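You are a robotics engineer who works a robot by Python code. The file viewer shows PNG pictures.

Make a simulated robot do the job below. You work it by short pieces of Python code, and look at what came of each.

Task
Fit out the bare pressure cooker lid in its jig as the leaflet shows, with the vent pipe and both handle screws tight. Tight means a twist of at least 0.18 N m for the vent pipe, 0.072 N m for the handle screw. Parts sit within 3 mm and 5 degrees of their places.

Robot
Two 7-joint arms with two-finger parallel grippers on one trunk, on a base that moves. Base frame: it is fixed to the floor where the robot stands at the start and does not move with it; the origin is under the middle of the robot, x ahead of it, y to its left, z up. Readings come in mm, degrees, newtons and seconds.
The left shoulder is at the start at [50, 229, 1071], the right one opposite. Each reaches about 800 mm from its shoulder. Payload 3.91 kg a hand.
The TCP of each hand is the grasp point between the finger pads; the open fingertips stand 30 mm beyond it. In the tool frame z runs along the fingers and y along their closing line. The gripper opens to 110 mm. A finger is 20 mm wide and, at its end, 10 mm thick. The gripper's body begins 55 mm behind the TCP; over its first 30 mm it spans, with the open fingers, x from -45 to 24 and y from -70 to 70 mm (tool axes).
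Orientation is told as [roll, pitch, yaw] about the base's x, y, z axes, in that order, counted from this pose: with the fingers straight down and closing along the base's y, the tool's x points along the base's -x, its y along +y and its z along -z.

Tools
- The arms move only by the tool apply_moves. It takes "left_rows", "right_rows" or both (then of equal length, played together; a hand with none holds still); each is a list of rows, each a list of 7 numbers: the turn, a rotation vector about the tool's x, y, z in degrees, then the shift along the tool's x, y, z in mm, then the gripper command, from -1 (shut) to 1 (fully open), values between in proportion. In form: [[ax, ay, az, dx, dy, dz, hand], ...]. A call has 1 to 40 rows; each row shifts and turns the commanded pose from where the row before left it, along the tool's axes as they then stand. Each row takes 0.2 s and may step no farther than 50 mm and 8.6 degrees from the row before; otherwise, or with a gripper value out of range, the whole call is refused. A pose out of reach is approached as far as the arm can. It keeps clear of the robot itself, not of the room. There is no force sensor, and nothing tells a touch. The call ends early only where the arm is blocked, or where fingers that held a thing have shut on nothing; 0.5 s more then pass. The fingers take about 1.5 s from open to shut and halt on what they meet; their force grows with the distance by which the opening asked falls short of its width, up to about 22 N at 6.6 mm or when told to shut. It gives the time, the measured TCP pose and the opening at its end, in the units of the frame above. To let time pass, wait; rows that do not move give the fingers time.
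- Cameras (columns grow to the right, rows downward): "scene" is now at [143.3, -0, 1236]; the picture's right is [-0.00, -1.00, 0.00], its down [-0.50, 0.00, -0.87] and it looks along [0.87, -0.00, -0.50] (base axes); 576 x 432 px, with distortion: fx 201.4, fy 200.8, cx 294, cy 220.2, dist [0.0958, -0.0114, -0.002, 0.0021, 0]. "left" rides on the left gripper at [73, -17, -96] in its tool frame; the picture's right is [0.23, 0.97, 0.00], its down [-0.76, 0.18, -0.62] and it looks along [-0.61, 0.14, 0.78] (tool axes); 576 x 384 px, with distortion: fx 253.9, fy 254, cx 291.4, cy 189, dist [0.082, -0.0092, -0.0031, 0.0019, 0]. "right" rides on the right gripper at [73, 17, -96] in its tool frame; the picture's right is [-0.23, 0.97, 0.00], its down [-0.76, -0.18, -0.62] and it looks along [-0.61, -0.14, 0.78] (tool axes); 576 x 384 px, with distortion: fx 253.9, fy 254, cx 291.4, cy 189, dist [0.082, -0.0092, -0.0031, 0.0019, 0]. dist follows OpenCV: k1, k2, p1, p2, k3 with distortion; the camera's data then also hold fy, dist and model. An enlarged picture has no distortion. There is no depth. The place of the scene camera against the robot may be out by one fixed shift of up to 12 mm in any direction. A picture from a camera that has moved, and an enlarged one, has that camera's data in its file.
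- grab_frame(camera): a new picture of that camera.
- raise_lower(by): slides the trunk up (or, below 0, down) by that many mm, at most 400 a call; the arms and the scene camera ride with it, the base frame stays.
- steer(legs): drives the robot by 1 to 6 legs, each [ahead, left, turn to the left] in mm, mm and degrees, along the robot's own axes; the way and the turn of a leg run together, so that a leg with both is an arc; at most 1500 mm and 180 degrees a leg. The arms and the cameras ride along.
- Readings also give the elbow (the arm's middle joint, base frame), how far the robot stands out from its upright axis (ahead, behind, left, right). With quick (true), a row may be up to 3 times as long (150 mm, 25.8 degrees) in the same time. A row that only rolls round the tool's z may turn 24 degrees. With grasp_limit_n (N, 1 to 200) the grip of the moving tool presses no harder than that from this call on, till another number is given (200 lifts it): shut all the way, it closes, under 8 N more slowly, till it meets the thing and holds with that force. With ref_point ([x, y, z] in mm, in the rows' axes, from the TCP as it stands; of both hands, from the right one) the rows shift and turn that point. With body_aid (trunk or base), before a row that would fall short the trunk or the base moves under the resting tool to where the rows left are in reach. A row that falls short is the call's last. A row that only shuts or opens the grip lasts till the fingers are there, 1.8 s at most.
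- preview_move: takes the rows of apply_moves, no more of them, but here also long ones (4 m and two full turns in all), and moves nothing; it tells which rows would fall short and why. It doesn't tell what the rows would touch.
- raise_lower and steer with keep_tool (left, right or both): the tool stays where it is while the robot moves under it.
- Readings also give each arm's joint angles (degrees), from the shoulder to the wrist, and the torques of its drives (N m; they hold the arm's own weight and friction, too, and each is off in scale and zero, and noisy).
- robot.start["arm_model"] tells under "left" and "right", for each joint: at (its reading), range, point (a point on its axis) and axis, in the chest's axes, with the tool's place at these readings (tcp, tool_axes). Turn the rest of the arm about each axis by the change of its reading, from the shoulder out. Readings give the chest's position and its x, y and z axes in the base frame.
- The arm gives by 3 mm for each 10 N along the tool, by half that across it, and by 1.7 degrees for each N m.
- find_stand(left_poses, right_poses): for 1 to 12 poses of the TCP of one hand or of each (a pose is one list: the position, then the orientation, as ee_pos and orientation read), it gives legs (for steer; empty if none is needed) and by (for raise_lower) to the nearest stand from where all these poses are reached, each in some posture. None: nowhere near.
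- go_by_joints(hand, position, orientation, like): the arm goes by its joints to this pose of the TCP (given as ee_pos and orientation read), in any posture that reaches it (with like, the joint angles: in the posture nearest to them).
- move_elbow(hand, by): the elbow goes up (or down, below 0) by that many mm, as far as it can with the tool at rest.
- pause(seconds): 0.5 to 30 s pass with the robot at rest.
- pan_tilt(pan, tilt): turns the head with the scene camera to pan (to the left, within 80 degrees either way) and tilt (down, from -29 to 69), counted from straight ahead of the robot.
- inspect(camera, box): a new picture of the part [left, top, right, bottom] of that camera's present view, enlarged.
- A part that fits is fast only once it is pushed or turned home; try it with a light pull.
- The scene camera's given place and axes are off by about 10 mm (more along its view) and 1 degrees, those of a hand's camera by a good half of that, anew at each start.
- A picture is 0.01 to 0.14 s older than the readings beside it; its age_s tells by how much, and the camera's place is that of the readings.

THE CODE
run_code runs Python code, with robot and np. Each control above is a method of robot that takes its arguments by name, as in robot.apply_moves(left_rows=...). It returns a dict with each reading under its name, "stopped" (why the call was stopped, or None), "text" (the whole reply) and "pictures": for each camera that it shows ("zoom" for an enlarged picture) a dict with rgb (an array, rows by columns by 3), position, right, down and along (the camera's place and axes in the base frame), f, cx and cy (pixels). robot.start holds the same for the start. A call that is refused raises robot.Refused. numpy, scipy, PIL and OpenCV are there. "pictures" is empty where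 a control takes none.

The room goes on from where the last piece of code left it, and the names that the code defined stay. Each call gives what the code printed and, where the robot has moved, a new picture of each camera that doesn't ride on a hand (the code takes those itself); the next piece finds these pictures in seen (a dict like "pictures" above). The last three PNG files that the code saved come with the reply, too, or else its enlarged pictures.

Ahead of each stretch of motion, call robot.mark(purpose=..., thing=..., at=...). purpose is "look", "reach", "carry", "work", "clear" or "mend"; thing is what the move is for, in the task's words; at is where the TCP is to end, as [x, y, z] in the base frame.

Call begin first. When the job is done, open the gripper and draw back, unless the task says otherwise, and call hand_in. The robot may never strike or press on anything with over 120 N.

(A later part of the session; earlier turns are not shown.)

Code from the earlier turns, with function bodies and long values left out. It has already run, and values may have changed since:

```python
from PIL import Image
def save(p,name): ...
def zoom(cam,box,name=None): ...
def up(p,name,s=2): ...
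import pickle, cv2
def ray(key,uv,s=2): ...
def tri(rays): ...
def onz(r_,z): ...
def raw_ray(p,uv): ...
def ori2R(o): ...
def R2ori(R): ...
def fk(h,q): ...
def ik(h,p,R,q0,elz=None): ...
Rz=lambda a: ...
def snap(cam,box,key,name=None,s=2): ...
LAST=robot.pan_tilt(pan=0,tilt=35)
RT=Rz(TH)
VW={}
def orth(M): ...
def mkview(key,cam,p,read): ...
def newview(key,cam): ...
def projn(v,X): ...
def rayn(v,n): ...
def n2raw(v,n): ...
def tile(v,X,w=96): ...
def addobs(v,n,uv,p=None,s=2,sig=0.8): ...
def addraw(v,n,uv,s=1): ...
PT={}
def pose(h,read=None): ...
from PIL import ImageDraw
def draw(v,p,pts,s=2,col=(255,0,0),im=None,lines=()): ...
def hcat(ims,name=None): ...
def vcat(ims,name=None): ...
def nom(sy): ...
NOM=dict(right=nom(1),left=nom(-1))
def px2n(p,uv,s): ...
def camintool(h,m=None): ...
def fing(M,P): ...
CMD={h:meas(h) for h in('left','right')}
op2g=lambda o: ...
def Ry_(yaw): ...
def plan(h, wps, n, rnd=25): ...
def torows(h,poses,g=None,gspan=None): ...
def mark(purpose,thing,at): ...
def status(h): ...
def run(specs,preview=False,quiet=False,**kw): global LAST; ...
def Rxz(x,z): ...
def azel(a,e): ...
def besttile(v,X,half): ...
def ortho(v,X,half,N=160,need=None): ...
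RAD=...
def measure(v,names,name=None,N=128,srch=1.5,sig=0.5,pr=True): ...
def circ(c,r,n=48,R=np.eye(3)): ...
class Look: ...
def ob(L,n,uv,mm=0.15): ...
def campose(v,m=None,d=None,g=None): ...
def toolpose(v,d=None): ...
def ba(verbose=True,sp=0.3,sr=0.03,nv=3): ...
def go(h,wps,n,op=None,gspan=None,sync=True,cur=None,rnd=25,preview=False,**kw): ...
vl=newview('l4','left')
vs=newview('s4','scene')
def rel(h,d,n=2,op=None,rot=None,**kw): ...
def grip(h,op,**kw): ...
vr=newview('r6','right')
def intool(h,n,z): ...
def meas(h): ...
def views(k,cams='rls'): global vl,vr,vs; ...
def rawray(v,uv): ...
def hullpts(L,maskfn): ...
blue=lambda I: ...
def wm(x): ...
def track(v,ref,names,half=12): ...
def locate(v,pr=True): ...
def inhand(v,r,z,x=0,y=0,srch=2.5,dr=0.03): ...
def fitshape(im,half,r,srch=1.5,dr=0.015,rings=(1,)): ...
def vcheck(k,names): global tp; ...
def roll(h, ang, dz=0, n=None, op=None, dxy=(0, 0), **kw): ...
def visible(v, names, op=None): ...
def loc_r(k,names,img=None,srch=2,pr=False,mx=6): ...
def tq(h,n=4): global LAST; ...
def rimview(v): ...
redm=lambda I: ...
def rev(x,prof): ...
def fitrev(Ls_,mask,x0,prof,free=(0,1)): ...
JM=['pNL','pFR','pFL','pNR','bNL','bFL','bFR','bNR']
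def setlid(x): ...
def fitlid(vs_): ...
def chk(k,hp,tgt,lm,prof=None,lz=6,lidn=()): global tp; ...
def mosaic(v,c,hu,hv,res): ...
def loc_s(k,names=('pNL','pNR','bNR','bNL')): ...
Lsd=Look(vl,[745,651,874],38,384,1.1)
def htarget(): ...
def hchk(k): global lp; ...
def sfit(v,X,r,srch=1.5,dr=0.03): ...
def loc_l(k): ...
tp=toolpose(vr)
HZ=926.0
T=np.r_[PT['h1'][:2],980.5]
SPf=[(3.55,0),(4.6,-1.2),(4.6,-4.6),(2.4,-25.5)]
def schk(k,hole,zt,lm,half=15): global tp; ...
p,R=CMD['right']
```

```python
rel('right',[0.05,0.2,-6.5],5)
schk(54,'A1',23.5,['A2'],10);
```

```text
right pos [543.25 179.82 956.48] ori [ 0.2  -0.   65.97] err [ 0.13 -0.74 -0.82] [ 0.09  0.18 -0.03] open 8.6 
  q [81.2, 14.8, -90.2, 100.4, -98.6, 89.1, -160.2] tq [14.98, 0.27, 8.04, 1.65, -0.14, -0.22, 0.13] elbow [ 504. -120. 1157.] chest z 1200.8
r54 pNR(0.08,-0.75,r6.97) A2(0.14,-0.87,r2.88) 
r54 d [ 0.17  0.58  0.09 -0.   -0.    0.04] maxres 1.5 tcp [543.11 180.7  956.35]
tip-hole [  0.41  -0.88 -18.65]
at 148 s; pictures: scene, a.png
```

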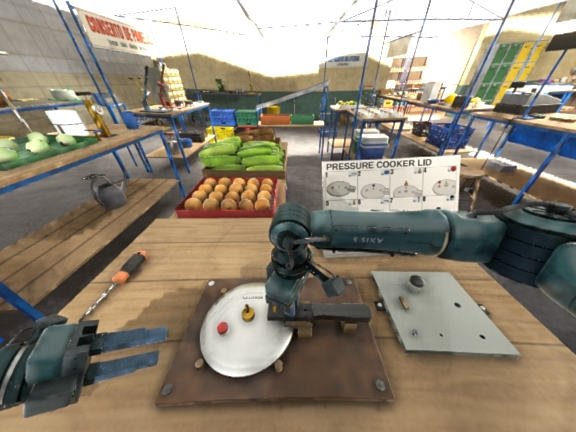

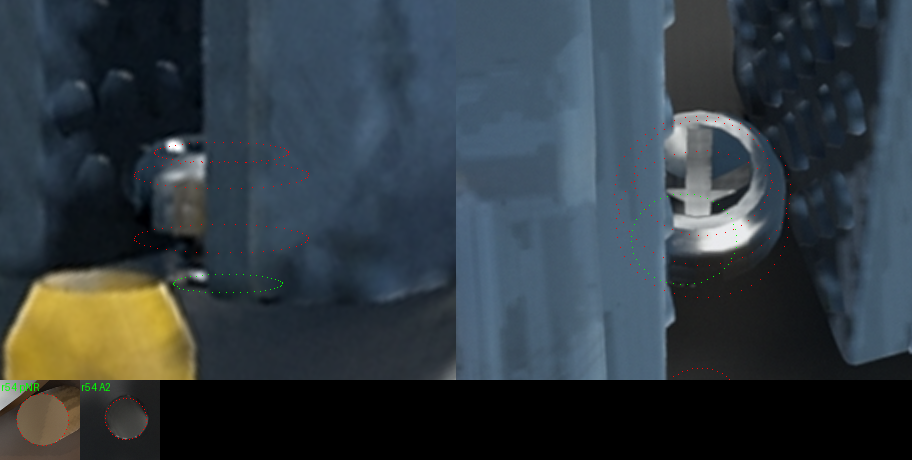

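```python
mark('clear','the first handle screw',[543,181,985])
grip('right',17,quiet=True)
P=PT['scA'].copy();p,R=tp
mark('reach','the second handle screw',[P[0],P[1],910.2])
go('right',[(p+[0,0,30],Ry_(66)),((P[0],P[1]+45,975),Ry_(-66)),((P[0],P[1],945),Ry_(-88)),((P[0],P[1],923),Ry_(-88))],28,cur=tp,rnd=15)
views(55,'r');locate(vr,False);im=measure(vr,['scA'],srch=3);locate(vr);tp=toolpose(vr);print(tp[1].T@(P-tp[0]))
loc_l(55);loc_s(55,('pNL','pNR','bNR','pFR'))
print('H2',sfit(vs,np.r_[PT['h2'][:2],926.0],2.85))
X=np.r_[PT['h1'][:2],933.0]
hcat([Look(v,X-[0,0,3],8,320,1.3).dots(rev(X,SPf[:3])).dots(circ(PT['A1'],2.87),(0,255,0)).im for v in(vl,vs)]+[im],'a.png')
```

```text
right pos [529.7  -80.59 922.82] ori [  0.09  -0.17 -88.07] err [-0.14 -0.59 -0.18] [-0.16 -0.1  -0.07] open 17.4 
  q [71.3, 61.9, -85.4, 119.7, -103.7, 84.1, -33.8] tq [10.74, 2.75, 6.77, 1.87, -0.07, -0.26, 0.06] elbow [ 356. -323. 1148.] chest z 1200.5
r55 scA(-0.15,-0.49,r3.54) 
r55 d [ 1.04  1.53  0.58 -0.01 -0.01  0.04] maxres 0.6 tcp [529.88 -80.28 922.63]
[ 0.37 -0.09 36.86]
H2 [-0.07  0.28  2.83]
at 155 s; pictures: scene, a.png
```

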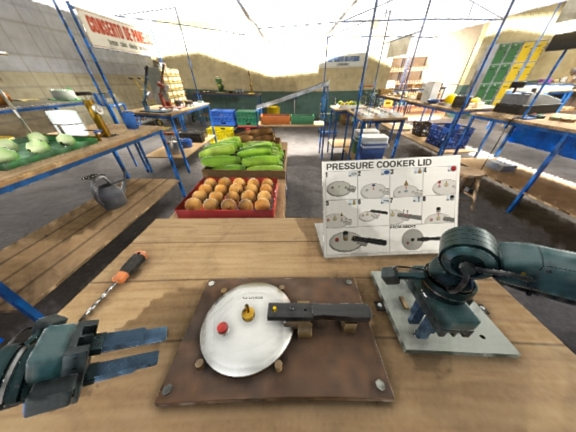

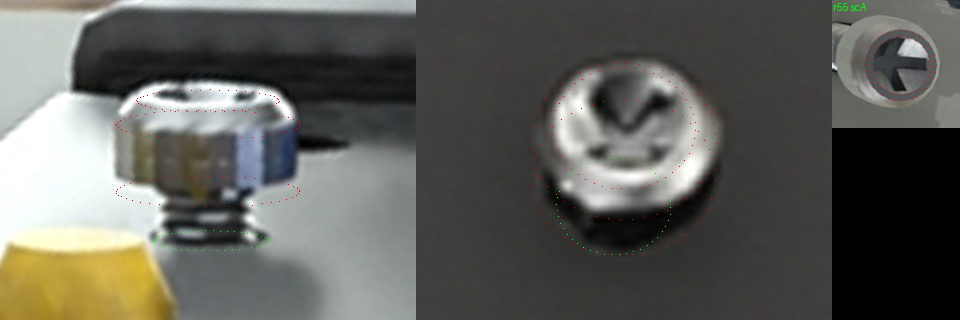

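```python
go('right',[(np.r_[P[:2],909.8],Ry_(-88))],4,cur=tp,quiet=True)
views(56,'r');locate(vr,False);measure(vr,['scA'],srch=2.5);locate(vr);tp=toolpose(vr);h=tp[1].T@(P-tp[0]);print(h)
assert abs(h[0])<1.5 and 22.5<h[2]<25.2
grip('right',0,quiet=True);print(LAST['right_opening'])
PT['A2']=np.r_[PT['h2'][:2]+[-0.07,0.35],HZ]
mark('carry','the second handle screw',[543,151,957])
T=np.r_[PT['A2'][:2],979.];p=tp[0]
go('right',[((p[0],p[1],996),Ry_(-88)),((T[0],T[1],996),Ry_(-88)),(T,Ry_(-88))],17,cur=tp,rnd=16)
schk(57,'A2',h[2],['A2']);
```

```text
r56 scA(-0.95,0.51,r3.56) 
r56 d [ 1.15 -0.44  0.55 -0.01  0.    0.01] maxres 1.7 tcp [530.13 -79.01 910.98]
[-0.89 -0.38 25.22]
Traceback (most recent call last):
  File "code82", line 4, in <module>
    assert abs(h[0])<1.5 and 22.5<h[2]<25.2
           ^^^^^^^^^^^^^^^^^^^^^^^^^^^^^^^^
AssertionError
at 156 s; pictures: scene, 771_zoom.png
```

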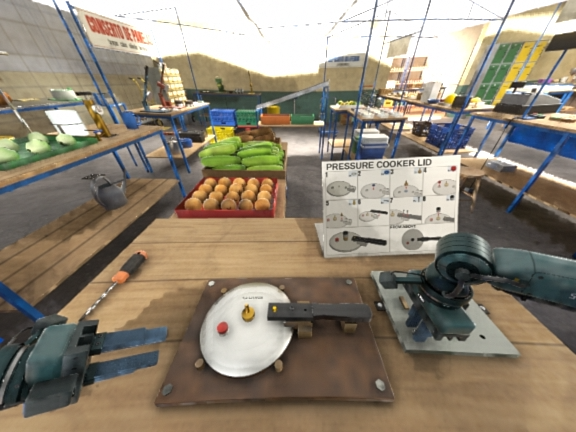

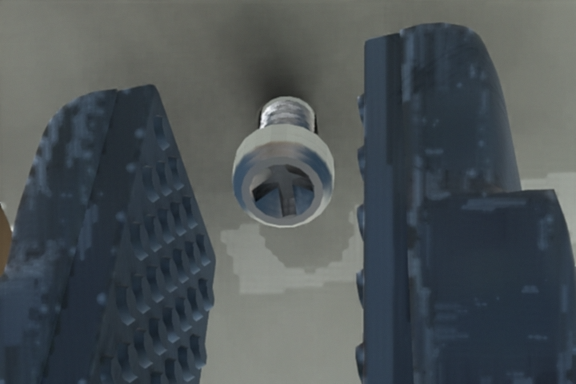

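```python
loc_l(56);op=LAST['right_opening']+1.8
Look(vl,P-[0,0,4],12,360,1.8).pads(tp,op).dots(rev(P,SPf[:3])).im.save('a.png')
```

```text
at 156 s; pictures: a.png
```

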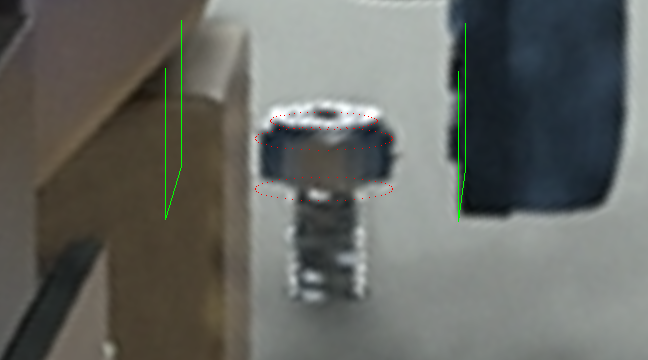

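```python
rel('right',[0,-0.3,-0.9],1,quiet=True)
views(56,'r');locate(vr,False);measure(vr,['scA'],srch=2.5);locate(vr);tp=toolpose(vr);h=tp[1].T@(P-tp[0]);print(h)
assert abs(h[0])<2 and 22.5<h[2]<25.2
grip('right',0,quiet=True);print(LAST['right_opening'])
PT['A2']=np.r_[PT['h2'][:2]+[-0.07,0.35],HZ]
mark('carry','the second handle screw',[543,151,957])
T=np.r_[PT['A2'][:2],979.5]-Ry_(-88)@[h[0],0,0];p=tp[0]
go('right',[((p[0],p[1],996),Ry_(-88)),((T[0],T[1],996),Ry_(-88)),(T,Ry_(-88))],17,cur=tp,rnd=16)
SPf=[(3.55,0),(4.6,-1.4),(4.6,-4.3),(2.4,-25.3)]
def schk(k,hole,hp,lm,half=15):
    global tp
    views(k,'r');locate(vr,False);im=measure(vr,visible(vr,JM)[:3]+lm,srch=2.5,N=80);locate(vr);tp=toolpose(vr)
    loc_l(k);X=tp[0]+tp[1]@hp;print('tip-hole',tp[0]+tp[1]@(hp+np.array([0,0,25.3]))-PT[hole])
    Ls=[Look(v,PT[hole]+[0,0,half-5],half,380,1.2).dots(rev(X,SPf)).dots(circ(PT[hole],2.87),(0,255,0)) for v in(vl,vr)]
    vcat([hcat([L.im for L in Ls])]+([im] if im else []),'a.png');return Ls
h[1]=0
schk(57,'A2',h,['A2']);
```

```text
r56 scA(0.61,-0.01,r3.55) 
r56 d [-0.26  0.05 -0.41  0.02  0.01  0.06] maxres 1.0 tcp [530.02 -79.32 909.51]
[-0.62 -0.29 23.74]
8.4
right pos [542.75 150.74 980.25] ori [ -0.27  -0.06 -87.99] err [-0.12 -1.32  0.75] [-0.07  0.27  0.01] open 8.4 
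  q [79.6, 19.8, -84.0, 105.0, -98.6, 94.9, -7.6] tq [14.0, 0.28, 7.33, 2.03, -0.12, -0.24, 0.2] elbow [ 496. -145. 1146.] chest z 1200.4
r57 pNR(0.65,-0.63,r6.96) bFR(0.68,-0.55,r7.01) A2(0.39,-0.50,r2.92) 
r57 d [ 0.11  0.53  0.7   0.01  0.08 -0.05] maxres 1.3 tcp [542.33 151.24 980.42]
tip-hole [-0.82 -0.85  5.38]
at 161 s; pictures: scene, a.png
```

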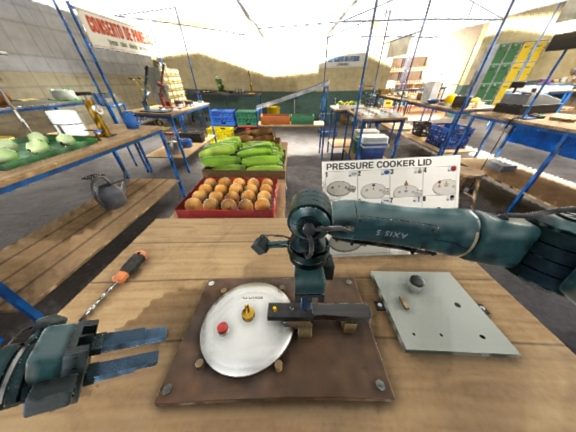

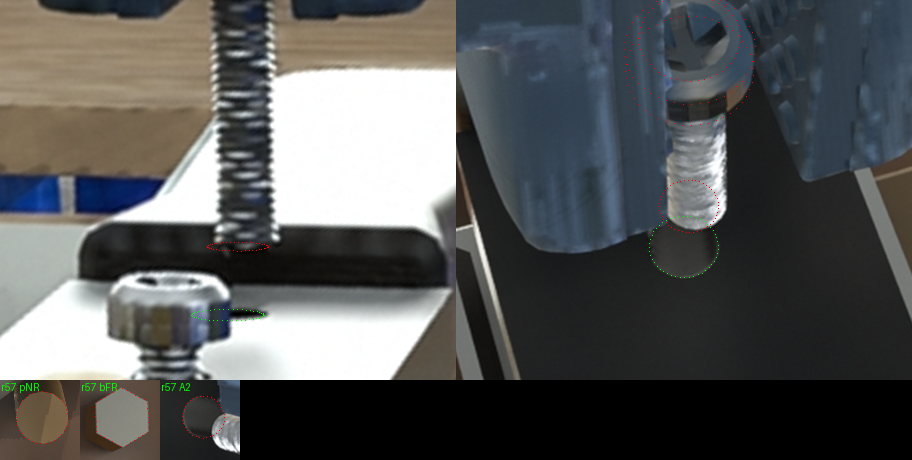

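```python
rel('right',[1.3,0.65,-4.6],3)
schk(58,'A2',h,[],10);
```

```text
right pos [543.64 152.02 975.38] ori [ -0.32  -0.11 -87.98] err [-0.53 -0.7   0.48] [-0.13  0.31  0.02] open 8.4 
  q [79.2, 19.5, -84.4, 104.5, -99.1, 94.5, -7.8] tq [13.98, 0.96, 7.35, 1.46, -0.08, -0.3, 0.08] elbow [ 496. -143. 1148.] chest z 1200.4
r58 pNR(1.07,-0.61,r6.96) bFR(0.56,-0.42,r6.99) 
r58 d [-0.42  0.31  0.75  0.03  0.02  0.07] maxres 1.3 tcp [543.01 152.68 975.78]
tip-hole [-0.16  0.52  0.73]
at 162 s; pictures: scene, a.png
```

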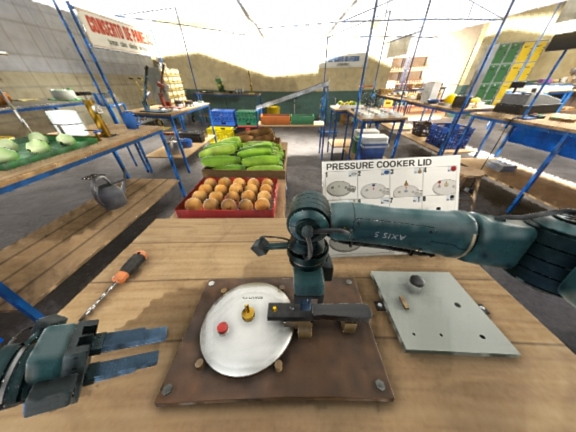

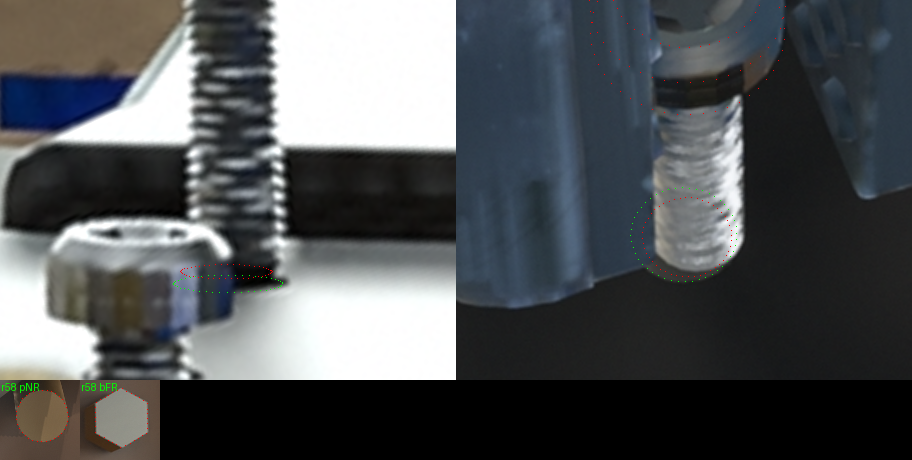

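```python
p,R=CMD['right']
run({'right':([(p+[0.4,-0.45,-0.4],R),(p+[0.4,-0.45,-1.3],R),(p+[0.35,-0.5,-3],R),(p+[0.25,-0.5,-6],R),(p+[0.1,-0.55,-9.5],R),(p+[0.0,-0.6,-13],R)],)})
schk(59,'A2',h,[],11);
```

```text
right pos [543.71 151.41 962.58] ori [ -0.26  -0.05 -88.  ] err [-0.46 -0.7   0.68] [-0.05  0.26  0.  ] open 8.4 
  q [78.0, 19.7, -85.5, 104.2, -100.6, 93.3, -8.2] tq [14.19, 0.13, 7.28, 1.65, -0.08, -0.2, 0.12] elbow [ 495. -145. 1142.] chest z 1200.4
r59 pNR(0.04,-0.54,r6.95) 
r59 d [ 0.82  0.24  0.01 -0.02  0.02 -0.01] maxres 0.9 tcp [543.61 151.87 962.59]
tip-hole [  0.53  -0.21 -12.45]
at 164 s; pictures: scene, a.png
```

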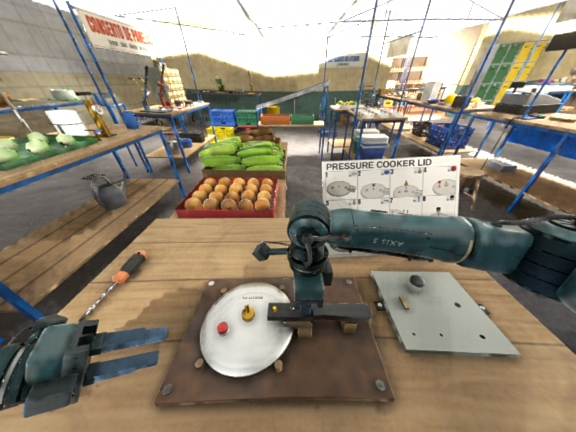

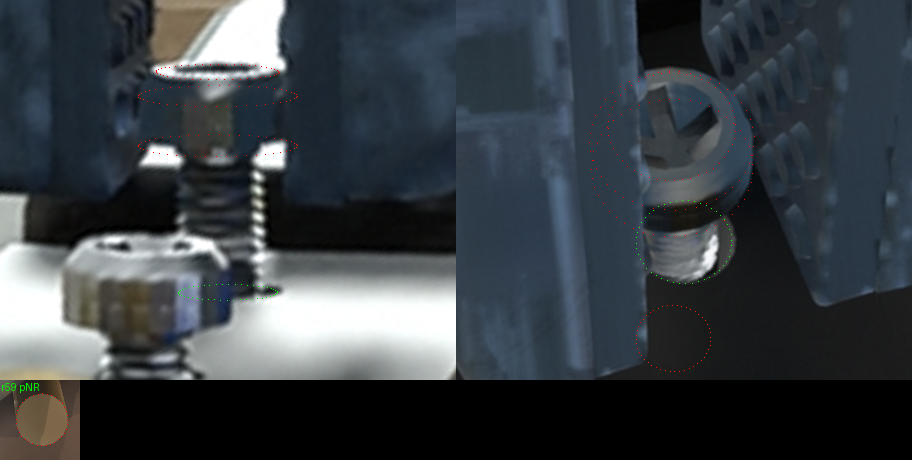

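```python
rel('right',[-0.4,-0.1,-5.5],4)
schk(60,'A2',h,[],10);
RLH=Rxz([0,0,1],azel(-62,0)); HO=np.array([545.,325.]); YH=28
GD=np.array([691,651,892.])
print(robot.find_stand(left_poses=[list(RT@GD)+list(R2ori(RT@Ry_(180))),list(RT@np.r_[HO,1090])+list(R2ori(RT@RLH))],right_poses=[list(RT@np.r_[HO,1140])+list(R2ori(RT@Ry_(YH))),list(RT@[543,151,1112])+list(R2ori(RT@Ry_(60))),list(RT@[543,151,1112])+list(R2ori(RT@Ry_(-210)))])['text'])
```

```text
right pos [543.95 151.54 957.72] ori [ -0.32  -0.08 -88.  ] err [ 0.18 -0.47  1.32] [-0.09  0.32  0.  ] open 8.4 
  q [77.6, 19.8, -85.8, 104.3, -101.1, 92.9, -8.2] tq [14.08, 1.17, 7.1, 2.15, -0.09, -0.22, 0.11] elbow [ 494. -145. 1138.] chest z 1200.4
r60 pNR(1.08,0.17,r6.95) 
r60 d [-0.24 -0.01  1.01 -0.02  0.07 -0.  ] maxres 1.3 tcp [543.13 151.41 958.19]
tip-hole [ -0.    -0.72 -16.85]
solution.py:74: UserWarning: Gimbal lock detected. Setting third angle to zero since it is not possible to uniquely determine all angles.
legs: [[75.0, 0.0, 0.0]]
by: 0.0
at 165 s; pictures: scene, a.png
```

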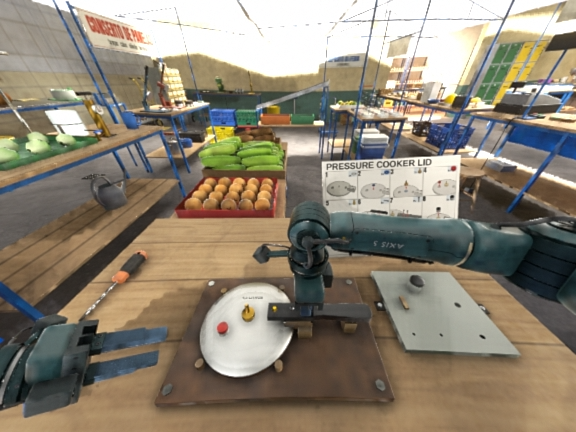

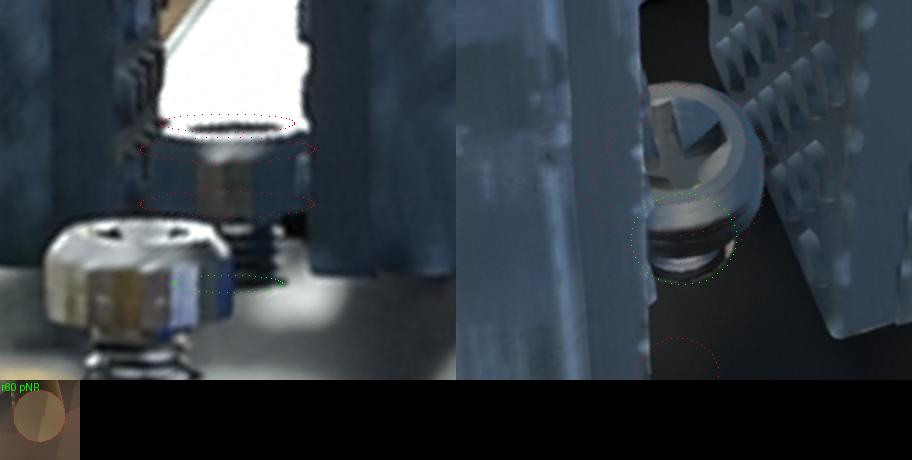

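```python
import warnings;warnings.filterwarnings('ignore')
def fs(h,p,R): return robot.find_stand(**{h+'_poses':[[float(a) for a in list(RT@np.array(p,float))+list(R2ori(RT@R))]]})['text'].replace('\n',' ')
CH=RT.T@np.array(LAST['chest position'])
for h_,p,R in[('left',GD,Ry_(180)),('left',np.r_[HO,1090],RLH),('right',np.r_[HO,1140],Ry_(YH)),('right',[543,151,1112],Ry_(60)),('right',[543,151,1112],Ry_(-210)),('left',[490,450,955],RLH)]:
    q,e,el=ik(h_,np.array(p)-CH,R,np.array(LAST[h_+'_joint angles']))
    print(h_,p,fs(h_,p,R),q.round(0),round(e,1))
Image.new('RGB',(8,8)).save('a.png')
```

```text
left [691. 651. 892.] legs: [[75.0, 75.0, 0.0]] by: 0.0 [  97.   47. -135.   53.  -60.   62.   -3.] 0.0
left [ 545.  325. 1090.] legs: [] by: 0.0 [  6.  72. -23. 130. -23.  17. -91.] 0.0
right [ 545.  325. 1140.] legs: [[75.0, 0.0, 0.0]] by: 0.0 [  98.  -15.  -73.   67.  -89.  106. -125.] 0.0
right [543, 151, 1112] legs: [] by: 0.0 [  90.   17.  -71.  102.  -86.  109. -154.] 0.0
right [543, 151, 1112] legs: [] by: 0.0 [ 98.  19. -80. 102. -80. 101. 115.] 0.0
left [490, 450, 955] legs: [] by: 0.0 [  65.   88. -116.  110.   28.   54. -155.] 0.0
at 165 s; pictures: scene, a.png
```

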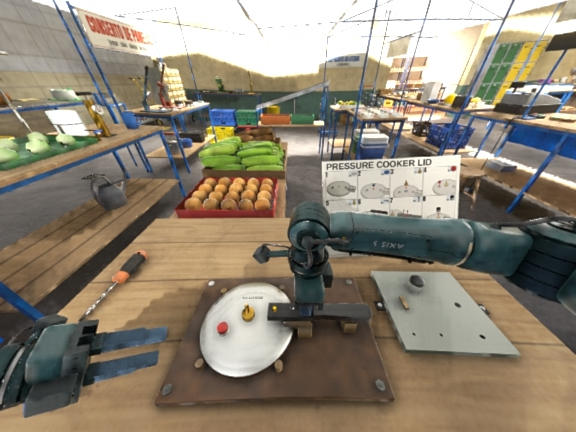

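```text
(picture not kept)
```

```python
HO=np.array([595.,240.]);RH_=Ry_(YH);WAIT=np.r_[HO,1131]+RH_[:,0]*60
rel('right',[0,0,-0.5],1,quiet=True)
mark('clear','the second handle screw',[543,151,1000])
grip('right',17,quiet=True)
CMD['left']=toolpose(vl);CMD['right']=meas('right');p,R=CMD['right']
SP=dict(left=(plan('left',[((560,530,985),Rxz(azel(13,0),azel(-77,-58))),(GD+[0,0,65],Ry_(180)),(GD+[0,0,40],Ry_(180))],20),op2g(54)),
 right=(plan('right',[(p+[0,0,40],Ry_(-88)),(WAIT,RH_)],20,18),op2g(54),(.25,.8)))
run(SP,preview=True)
run(dict(left=(SP['left'][0]+[(GD,Ry_(180))],)),preview=True)
```

```text
{'left_rows': (np.float64(4.9), np.float64(24.5)), 'right_rows': (np.float64(8.2), np.float64(17.9))}
every row is in reach
{'left_rows': (np.float64(4.9), np.float64(40.0))}
every row is in reach
at 166 s; pictures: scene
```

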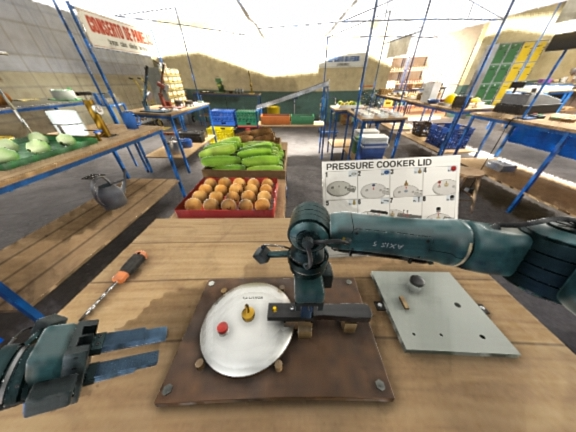

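```python
mark('reach','the screwdriver',GD)
run(SP)
views(61,'l');locate(vl);loc_s(61,('pNL','pNR','bNL','bFL'))
tile(vs,[660,651,872],110)
for X in([570,651,872],[620,651,872]): tile(vl,X)
tile(vl,[680,651,872],170);tile(vl,[740,651,872],240)
vcat([mosaic(vl,[670,651,872],125,24,5),mosaic(vs,[670,651,872],125,28,5)],'a.png')
L=Look(vs,[543,166,930],12,384,2)
for n in('h1','h2'): L.dots(rev(np.r_[PT[n][:2],933.3],SPf[:3]))
hcat([Image.fromarray(vl['raw']['rgb']),L.im],'b.png')
```

```text
left pos [689.95 653.02 932.57] ori [  -0.03    0.21 -179.68] err [-1.05  2.02  0.57] [ 0.03 -0.21  0.32] open 53.9 
  q [84.9, 54.6, -97.3, 56.4, -86.1, 78.5, 1.9] tq [13.36, 0.58, 5.47, -0.61, 0.08, 0.07, 0.21] elbow [ 392.  638. 1182.] chest z 1200.3
right pos [ 541.7   211.79 1132.24] ori [ 0.24 -0.07 28.25] err [-0.32 -0.04  1.24] [0.24 0.05 0.25] open 53.4 
  q [100.7, 7.9, -79.8, 92.4, -78.6, 100.8, -121.6] tq [14.74, 2.27, 7.06, -0.44, -0.05, -0.16, 0.18] elbow [ 505.  -81. 1264.] chest z 1200.3
l61 d [ 0.74  0.31  0.03  0.04  0.   -0.01] maxres 0.0 tcp [689.94 653.11 932.56]
at 170 s; pictures: scene, a.png, b.png
```

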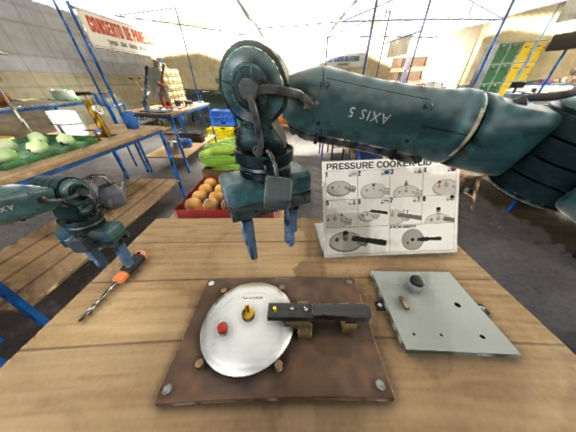

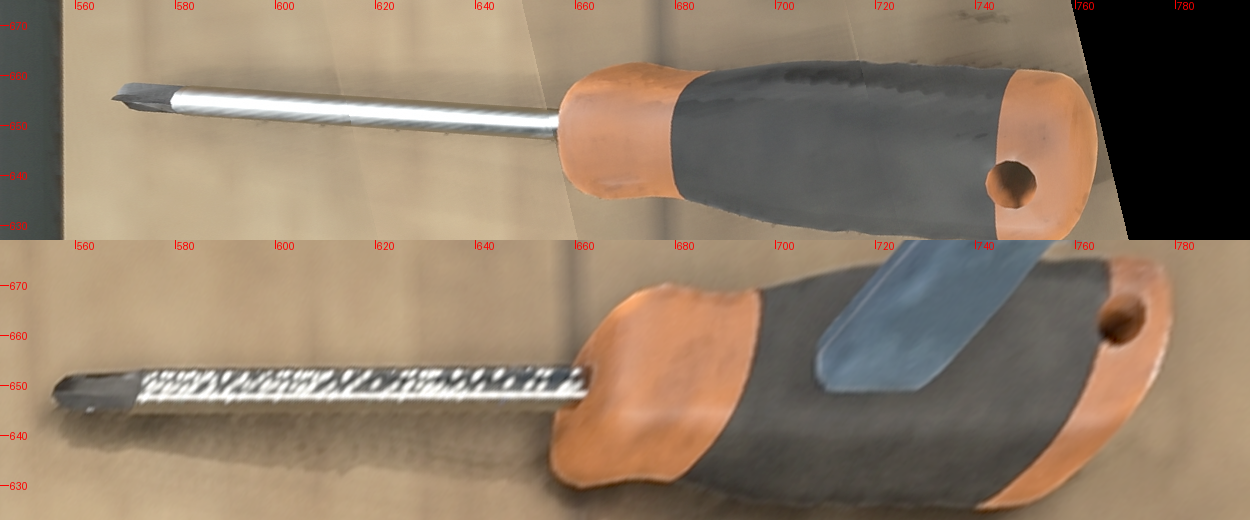

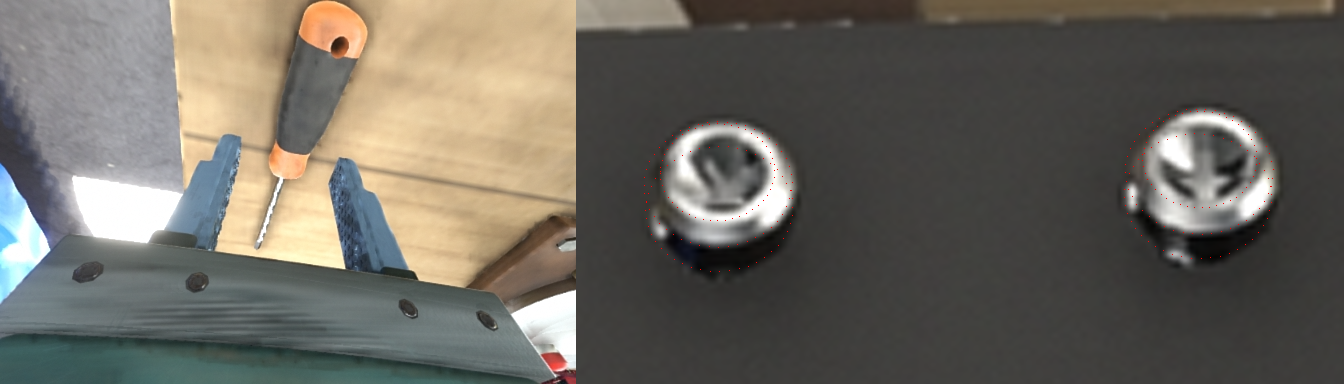

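```python
def mray(v,u,vv,z=872):
    o,_=campose(v);d=np.array([u,vv,z])-o;return o,d/np.linalg.norm(d)
l2=VW['l2']
tip,e=tri([mray(vl,567.4,655.2),mray(vs,555.6,647.8),mray(l2,558,650.5)]);print(tip,np.array(e))
bd,e=tri([mray(vl,579.2,655.0),mray(vs,572.5,649),mray(l2,574,651)]);print(bd,np.array(e))
def plane(r1,r2): n=np.cross(r1[1],r2[1]);return r1[0],n/np.linalg.norm(n)
PL=[plane(mray(vl,579.2,655.0),mray(vl,656,650.3)),plane(mray(vs,572.5,649),mray(vs,662,650.8)),plane(mray(l2,574,651),mray(l2,662,650.6))]
def at_u(u):
    A=np.array([n[1:] for o,n in PL]);b=np.array([n@o-n[0]*u for o,n in PL]);return np.r_[u,np.linalg.lstsq(A,b,rcond=None)[0]]
for u in(560,660,760): print(at_u(u))
dax=at_u(660)-at_u(560);dax/=np.linalg.norm(dax);D0=at_u(tip[0]);print(np.degrees(np.arctan2(dax[1],dax[0])),np.degrees(np.arcsin(dax[2])))
DP=[(0.5,0),(3,14),(3,100),(12.5,114),(12.2,128),(15.5,160),(15.5,187),(13,201)]
def drv(t,a):
    R=Rxz([0.1,1,0.2],a);return np.concatenate([circ(t+a*s,r,R=R) for r,s in DP])
Ls=[Look(vl,[710,648,874],70,420,1.2),Look(vs,[710,648,874],50,420,1.2),Look(VW['l40'],[750,648,874],30,420,0.9,fresh=False) if besttile(VW['l40'],[750,648,874],9) is not None else Lsd.reset()]
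hcat([L.dots(drv(D0,dax),(0,255,0)).im for L in Ls],'a.png')
```

```text
[559.24 654.73 865.71] [0.19 0.3  0.48]
[574.91 654.14 867.85] [0.64 0.67 0.03]
[560.   655.2  866.09]
[660.   650.16 872.59]
[760.   645.11 879.09]
-2.8883101899456562 3.7139268467680737
at 170 s; pictures: a.png
```

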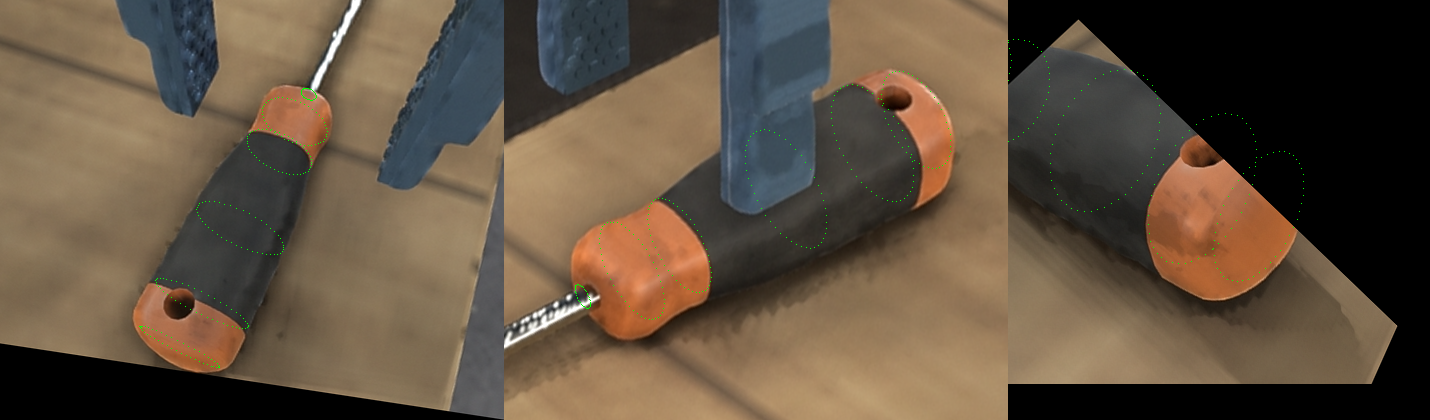

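```python
RD=Rxz(dax,np.cross(dax,np.cross([0,0,-1],dax))); PD=D0+dax*135-RD[:,2]*17.5;print(PD,R2ori(RD))
go('left',[(PD+[0,0,22],RD),(PD,RD)],7,cur=toolpose(vl),op=42,rnd=8)
grip('left',0)
views(62,'l');locate(vl);lp=toolpose(vl);PICK=lp
print(lp[1].T@(D0-lp[0]),lp[1].T@dax*100)
hcat([Image.fromarray(vl['raw']['rgb']),Look(vl,[690,648,874],60,384,1.2).dots(drv(D0,dax),(0,255,0)).im],'a.png')
```

```text
[692.65 648.51 892.25] [  0.     3.71 177.11]
left pos [692.77 648.07 892.56] ori [ -0.07   3.54 177.2 ] err [ 0.11 -0.44  0.31] [0.08 0.17 0.1 ] open 42.2 
  q [80.0, 54.8, -97.0, 57.6, -86.7, 70.6, -0.2] tq [13.87, 1.44, 5.2, -0.69, 0.06, 0.03, 0.2] elbow [ 389.  641. 1161.] chest z 1200.3
left pos [692.86 648.   892.6 ] ori [ -0.08   3.54 177.2 ] err [ 0.21 -0.51  0.35] [0.09 0.17 0.09] open 30.6 
  q [80.0, 54.8, -97.0, 57.6, -86.8, 70.5, -0.1] tq [13.71, 1.28, 5.27, -0.81, 0.06, 0.12, 0.15] elbow [ 389.  641. 1161.] chest z 1200.3
l62 d [0.44 0.72 0.1  0.01 0.03 0.  ] maxres 0.0 tcp [692.82 648.02 892.63]
[-135.16   -0.66   18.23] [100.     0.15  -0.27]
at 172 s; pictures: scene, a.png
```

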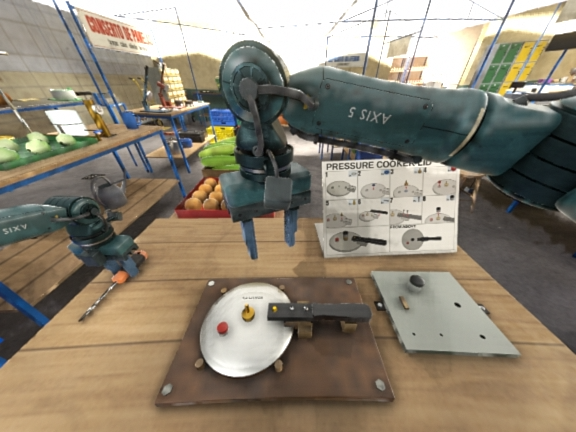

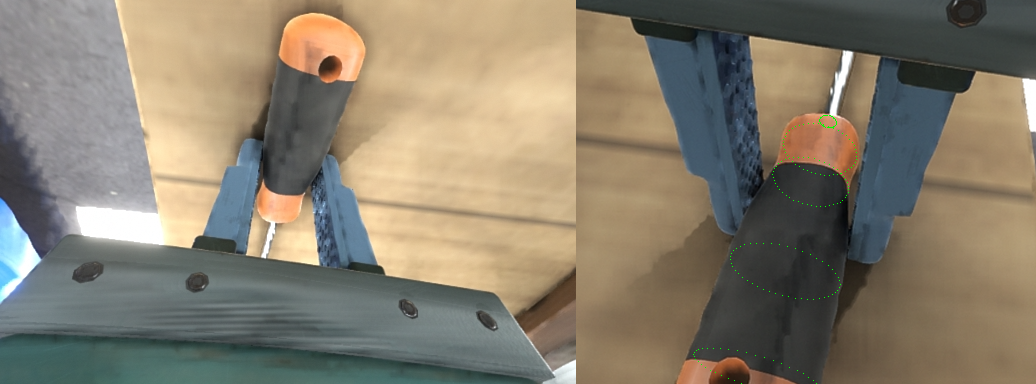

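```python
PLH=np.r_[HO,1085]-RLH[:,2]*18
CMD['left']=lp
ps=plan('left',[(lp[0]+[0,0,60],lp[1]),(PLH-RLH[:,2]*40,RLH),(PLH,RLH)],24,22)
print(np.array([p+R@[-135,0,18] for p,R in ps[1::3]]).round(0).tolist())
t=robot.preview_move(left_rows=torows('left',ps))['text'];print(t)
if t.startswith('every'):
    mark('carry','the screwdriver',PLH)
    run(dict(left=(ps,)))
    views(63,'rl');locate(vl);locate(vr);loc_s(63,('pNL','pNR','bNL','bNR'));lp=toolpose(vl)
    t_,a_=lp[0]+lp[1]@[-135.2,0,18.1],lp[1][:,0]
    hcat([Look(vs,t_+a_*100,110,520,0.5).dots(drv(t_,a_),(0,255,0)).im,Look(vr,t_+a_*140,55,520,0.8).dots(drv(t_,a_),(0,255,0)).im,Look(vl,t_+a_*150,65,520,1).dots(drv(t_,a_),(0,255,0)).im],'a.png')
```

```text
[[559.0, 655.0, 879.0], [557.0, 647.0, 924.0], [548.0, 591.0, 916.0], [548.0, 524.0, 911.0], [556.0, 448.0, 913.0], [567.0, 364.0, 926.0], [577.0, 282.0, 947.0], [593.0, 243.0, 950.0]]
every row is in reach
left pos [ 585.56  255.66 1084.24] ori [ 28.54  89.9  146.37] err [-0.99 -0.23 -0.76] [ 0.06  0.09 -0.17] open 30.6 
  q [44.4, 62.3, -61.8, 124.6, -26.1, 5.0, -87.6] tq [9.09, 3.48, 6.62, 2.74, 0.09, 0.03, 0.14] elbow [ 316.  666. 1091.] chest z 1200.7
l63 d [ 0.05  0.38  0.96  0.01 -0.01 -0.02] maxres 0.0 tcp [ 585.54  255.67 1084.23]
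r63 d [-0.03  0.48  0.35 -0.04  0.03  0.05] maxres 0.0 tcp [ 541.84  211.63 1132.  ]
at 177 s; pictures: scene, a.png
```

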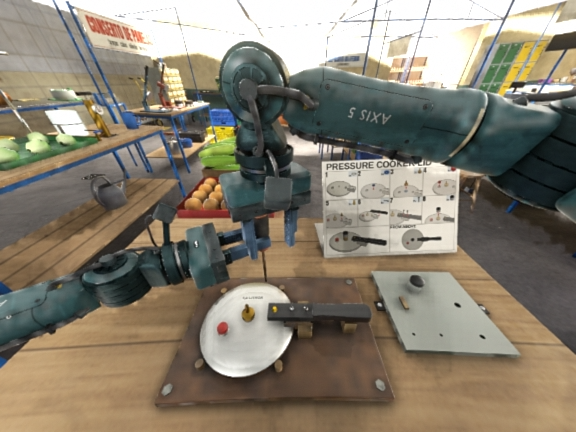

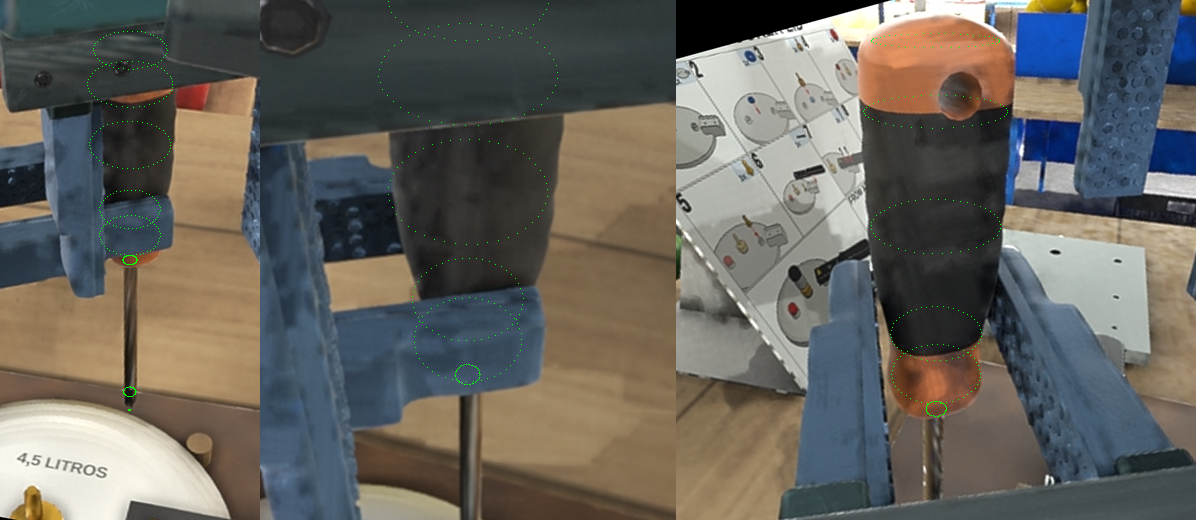

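```python
def strip(v,t,a,s0,s1,half,kx,ky,marks=()):
    o,_=campose(v);e=np.cross(t+a*(s0+s1)/2-o,a);e/=np.linalg.norm(e)
    A,B=np.meshgrid((np.arange(int(2*half*kx))+.5)/kx-half,s1-(np.arange(int((s1-s0)*ky))+.5)/ky)
    n=projn(v,t+A[...,None]*e+B[...,None]*a);out=np.zeros(A.shape+(3,),'u1')
    for p in sorted(v['tiles'],key=lambda p:p['f']):
        u=n*p['f']+[p['cx'],p['cy']];Hh,W=p['rgb'].shape[:2]; m=(u[...,0]>1)&(u[...,0]<W-2)&(u[...,1]>1)&(u[...,1]<Hh-2)
        if m.any(): out[m]=cv2.remap(p['rgb'],u[...,0].astype('f4'),u[...,1].astype('f4'),cv2.INTER_CUBIC)[m]
    im=Image.fromarray((255*(out/255)**.75).astype('u1'));d=ImageDraw.Draw(im)
    for x in marks:
        for y in range(0,im.height,4): d.point(((x+half)*kx,y),fill=(0,255,0))
    st=5 if s1-s0<40 else 20
    for s in range(int(np.ceil(s0/st))*st,int(s1),st): y=(s1-s)*ky;d.line([0,y,8,y],fill=(255,0,0));d.text((10,y-5),str(s),fill=(255,0,0))
    print(v['key'],'right dir',e); return im
for s in(10,70): tile(vs,t_+a_*s);tile(vr,t_+a_*s)
tile(vl,t_+a_*70)
hcat([strip(v,t_,a_,-10,100,7,16,4.5,(-3,0,3)) for v in(vs,vr,vl)]+[strip(v,t_,a_,100,210,22,7,4.5,(-16,0,16)) for v in(vr,vl)],'a.png')
```

```text
s63 right dir [ 0.22 -0.98 -0.  ]
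r63 right dir [ 0.31 -0.95 -0.  ]
l63 right dir [-0.94 -0.33  0.  ]
r63 right dir [ 0.31 -0.95 -0.  ]
l63 right dir [-0.94 -0.33  0.  ]
at 177 s; pictures: a.png
```

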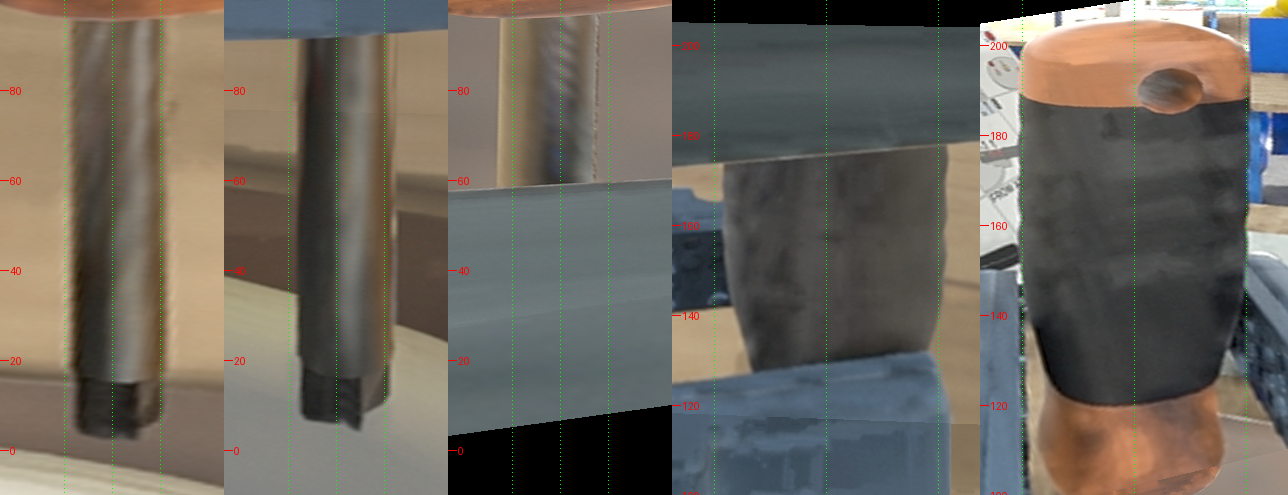

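```python
e1=np.array([0.94,0.33,0]);e2=np.array([0.31,-0.95,0])
t2=t_+1.6*e1+0.55*e2;a2=t_+160*a_-0.1*e1+0.9*e2-t2;a2/=np.linalg.norm(a2)
DL=(lp[1].T@(t2-lp[0]),lp[1].T@a2)
RR=Rxz(RH_[:,0],-a2);PR=t2+a2*181
mark('reach','the screwdriver',PR)
go('right',[(PR,RR)],8,cur=toolpose(vr),op=44,gspan=(.5,1))
def both(k):
    global lp,tp
    views(k,'rl');locate(vl);locate(vr,False);measure(vr,[n for n in visible(vr,['pNR','pFR','pNL']) ],srch=2.5);locate(vr);lp=toolpose(vl);tp=toolpose(vr)
both(64)
t3,a3=tp[0]+181*tp[1][:,2],-tp[1][:,2]
print(tp[1].T@(t2-tp[0]),tp[1].T@(t2+170*a2-tp[0]))
tile(vr,t3+a3*30);tile(vr,t3+a3*170,220)
op=LAST['right_opening']+1.8
hcat([strip(vr,t3,a3,-10,100,7,16,4.5,(-3,0,3)),Look(vr,t3+a3*170,36,495,.9).dots(drv(t3,a3),(0,255,0)).im,Look(vl,t3+a3*172,36,495,.9).dots(drv(t2,a2),(255,0,0)).pads(tp,op).pads(tp,op+20).im],'a.png')
```

```text
right pos [ 594.22  239.89 1129.3 ] ori [ 0.26 -0.73 28.22] err [ 0.16  1.27 -0.7 ] [ 0.21 -0.09  0.23] open 43.3 
  q [100.6, 1.2, -81.5, 76.3, -82.0, 100.1, -131.5] tq [14.88, 1.8, 7.0, 0.03, -0.06, -0.2, 0.09] elbow [ 506.  -44. 1264.] chest z 1200.7
l64 d [ 0.05  0.41  0.91 -0.02 -0.02  0.01] maxres 0.0 tcp [ 585.44  256.08 1084.42]
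r64 pFR(0.53,0.84,r6.97) 
r64 d [ 0.08 -0.75 -0.48  0.01 -0.01  0.04] maxres 1.2 tcp [ 593.84  239.31 1129.23]
[  0.5   -1.07 180.23] [ 0.15 -0.73 10.23]
r64 right dir [ 0.17 -0.99 -0.01]
at 180 s; pictures: scene, a.png
```

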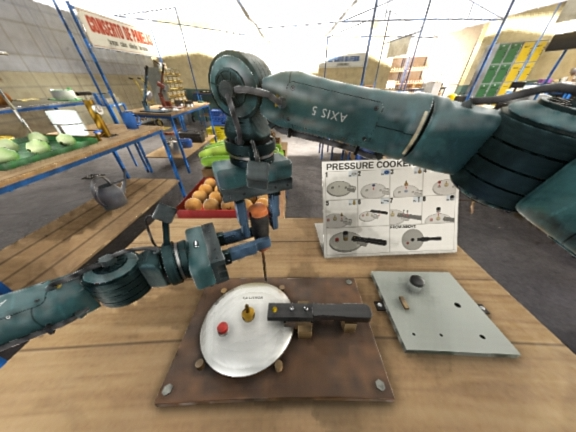

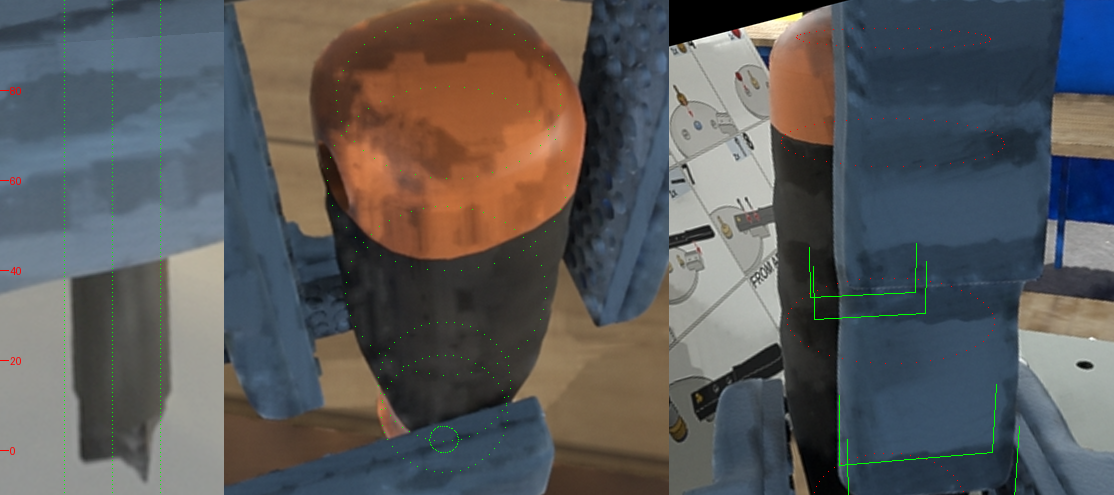

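```python
HAND=dict(right=tp,left=lp)
grip('right',0,grasp_limit_n=200)
assert 27<LAST['right_opening']<35
PLP3=np.array([485,545,1022])-RLH@NOM['left'][0]
mark('clear','the screwdriver',PLP3)
grip('left',46,quiet=True)
CMD['left']=lp
ps=plan('left',[(lp[0]-RLH[:,2]*90,RLH),(PLP3,RLH)],14,30)
t=robot.preview_move(left_rows=torows('left',ps))['text'];print(t)
if t.startswith('every'): run(dict(left=(ps,)))
views(65,'rl');locate(vl,False);locate(vr,False);loc_s(65,('pNL','pNR','bNL','bNR'))
ims=[measure(vr,visible(vr,JM)[:4],srch=2.5,N=96),measure(vl,visible(vl,['pNL','pFL','bFL','bNL','bNR']),srch=4,N=96)];locate(vr);locate(vl);tp=toolpose(vr)
t3,a3=tp[0]+180.3*tp[1][:,2],-tp[1][:,2]
for v in(vr,vl,vs): tile(v,t3+a3*15)
vcat([hcat([strip(v,t3,a3,-5,25,7,16,14,(-3,0,3)) for v in(vr,vl,vs)]+[Image.fromarray(vl['raw']['rgb'])]),hcat(ims)],'a.png')
```

```text
right pos [ 594.26  239.88 1129.19] ori [ 0.27 -0.73 28.22] err [ 0.2   1.26 -0.8 ] [ 0.21 -0.08  0.23] open 28.8 
  q [100.6, 1.2, -81.5, 76.3, -82.0, 100.1, -131.6] tq [15.68, 2.4, 6.96, 0.21, -0.08, -0.2, 0.11] elbow [ 506.  -44. 1264.] chest z 1200.7
every row is in reach
left pos [516.19 453.22 949.04] ori [ 10.3   89.93 128.28] err [1.13 0.97 0.04] [ 0.06  0.04 -0.02] open 45.8 
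  q [-25.3, 68.3, -7.1, 104.7, -6.7, 49.5, -124.1] tq [3.56, 8.6, 5.22, 3.29, 0.72, 0.63, 0.15] elbow [ 167.  689. 1088.] chest z 1201.2
r65 pFR(0.70,0.67,r6.98) pFL(0.55,0.53,r6.97) bFL(0.44,0.43,r7.00) bFR(1.01,0.53,r7.01) 
l65 bNR(1.33,-1.20,r7.17) 
r65 d [-0.11 -0.69 -0.3   0.04 -0.04 -0.04] maxres 1.2 tcp [ 593.83  239.3  1129.46]
l65 d [-0.62 -0.19  0.51 -0.02 -0.01 -0.05] maxres 1.5 tcp [515.33 453.27 948.92]
r65 right dir [ 0.17 -0.99 -0.01]
l65 right dir [-0.94 -0.34 -0.01]
s65 right dir [ 0.21 -0.98 -0.01]
at 184 s; pictures: scene, a.png
```

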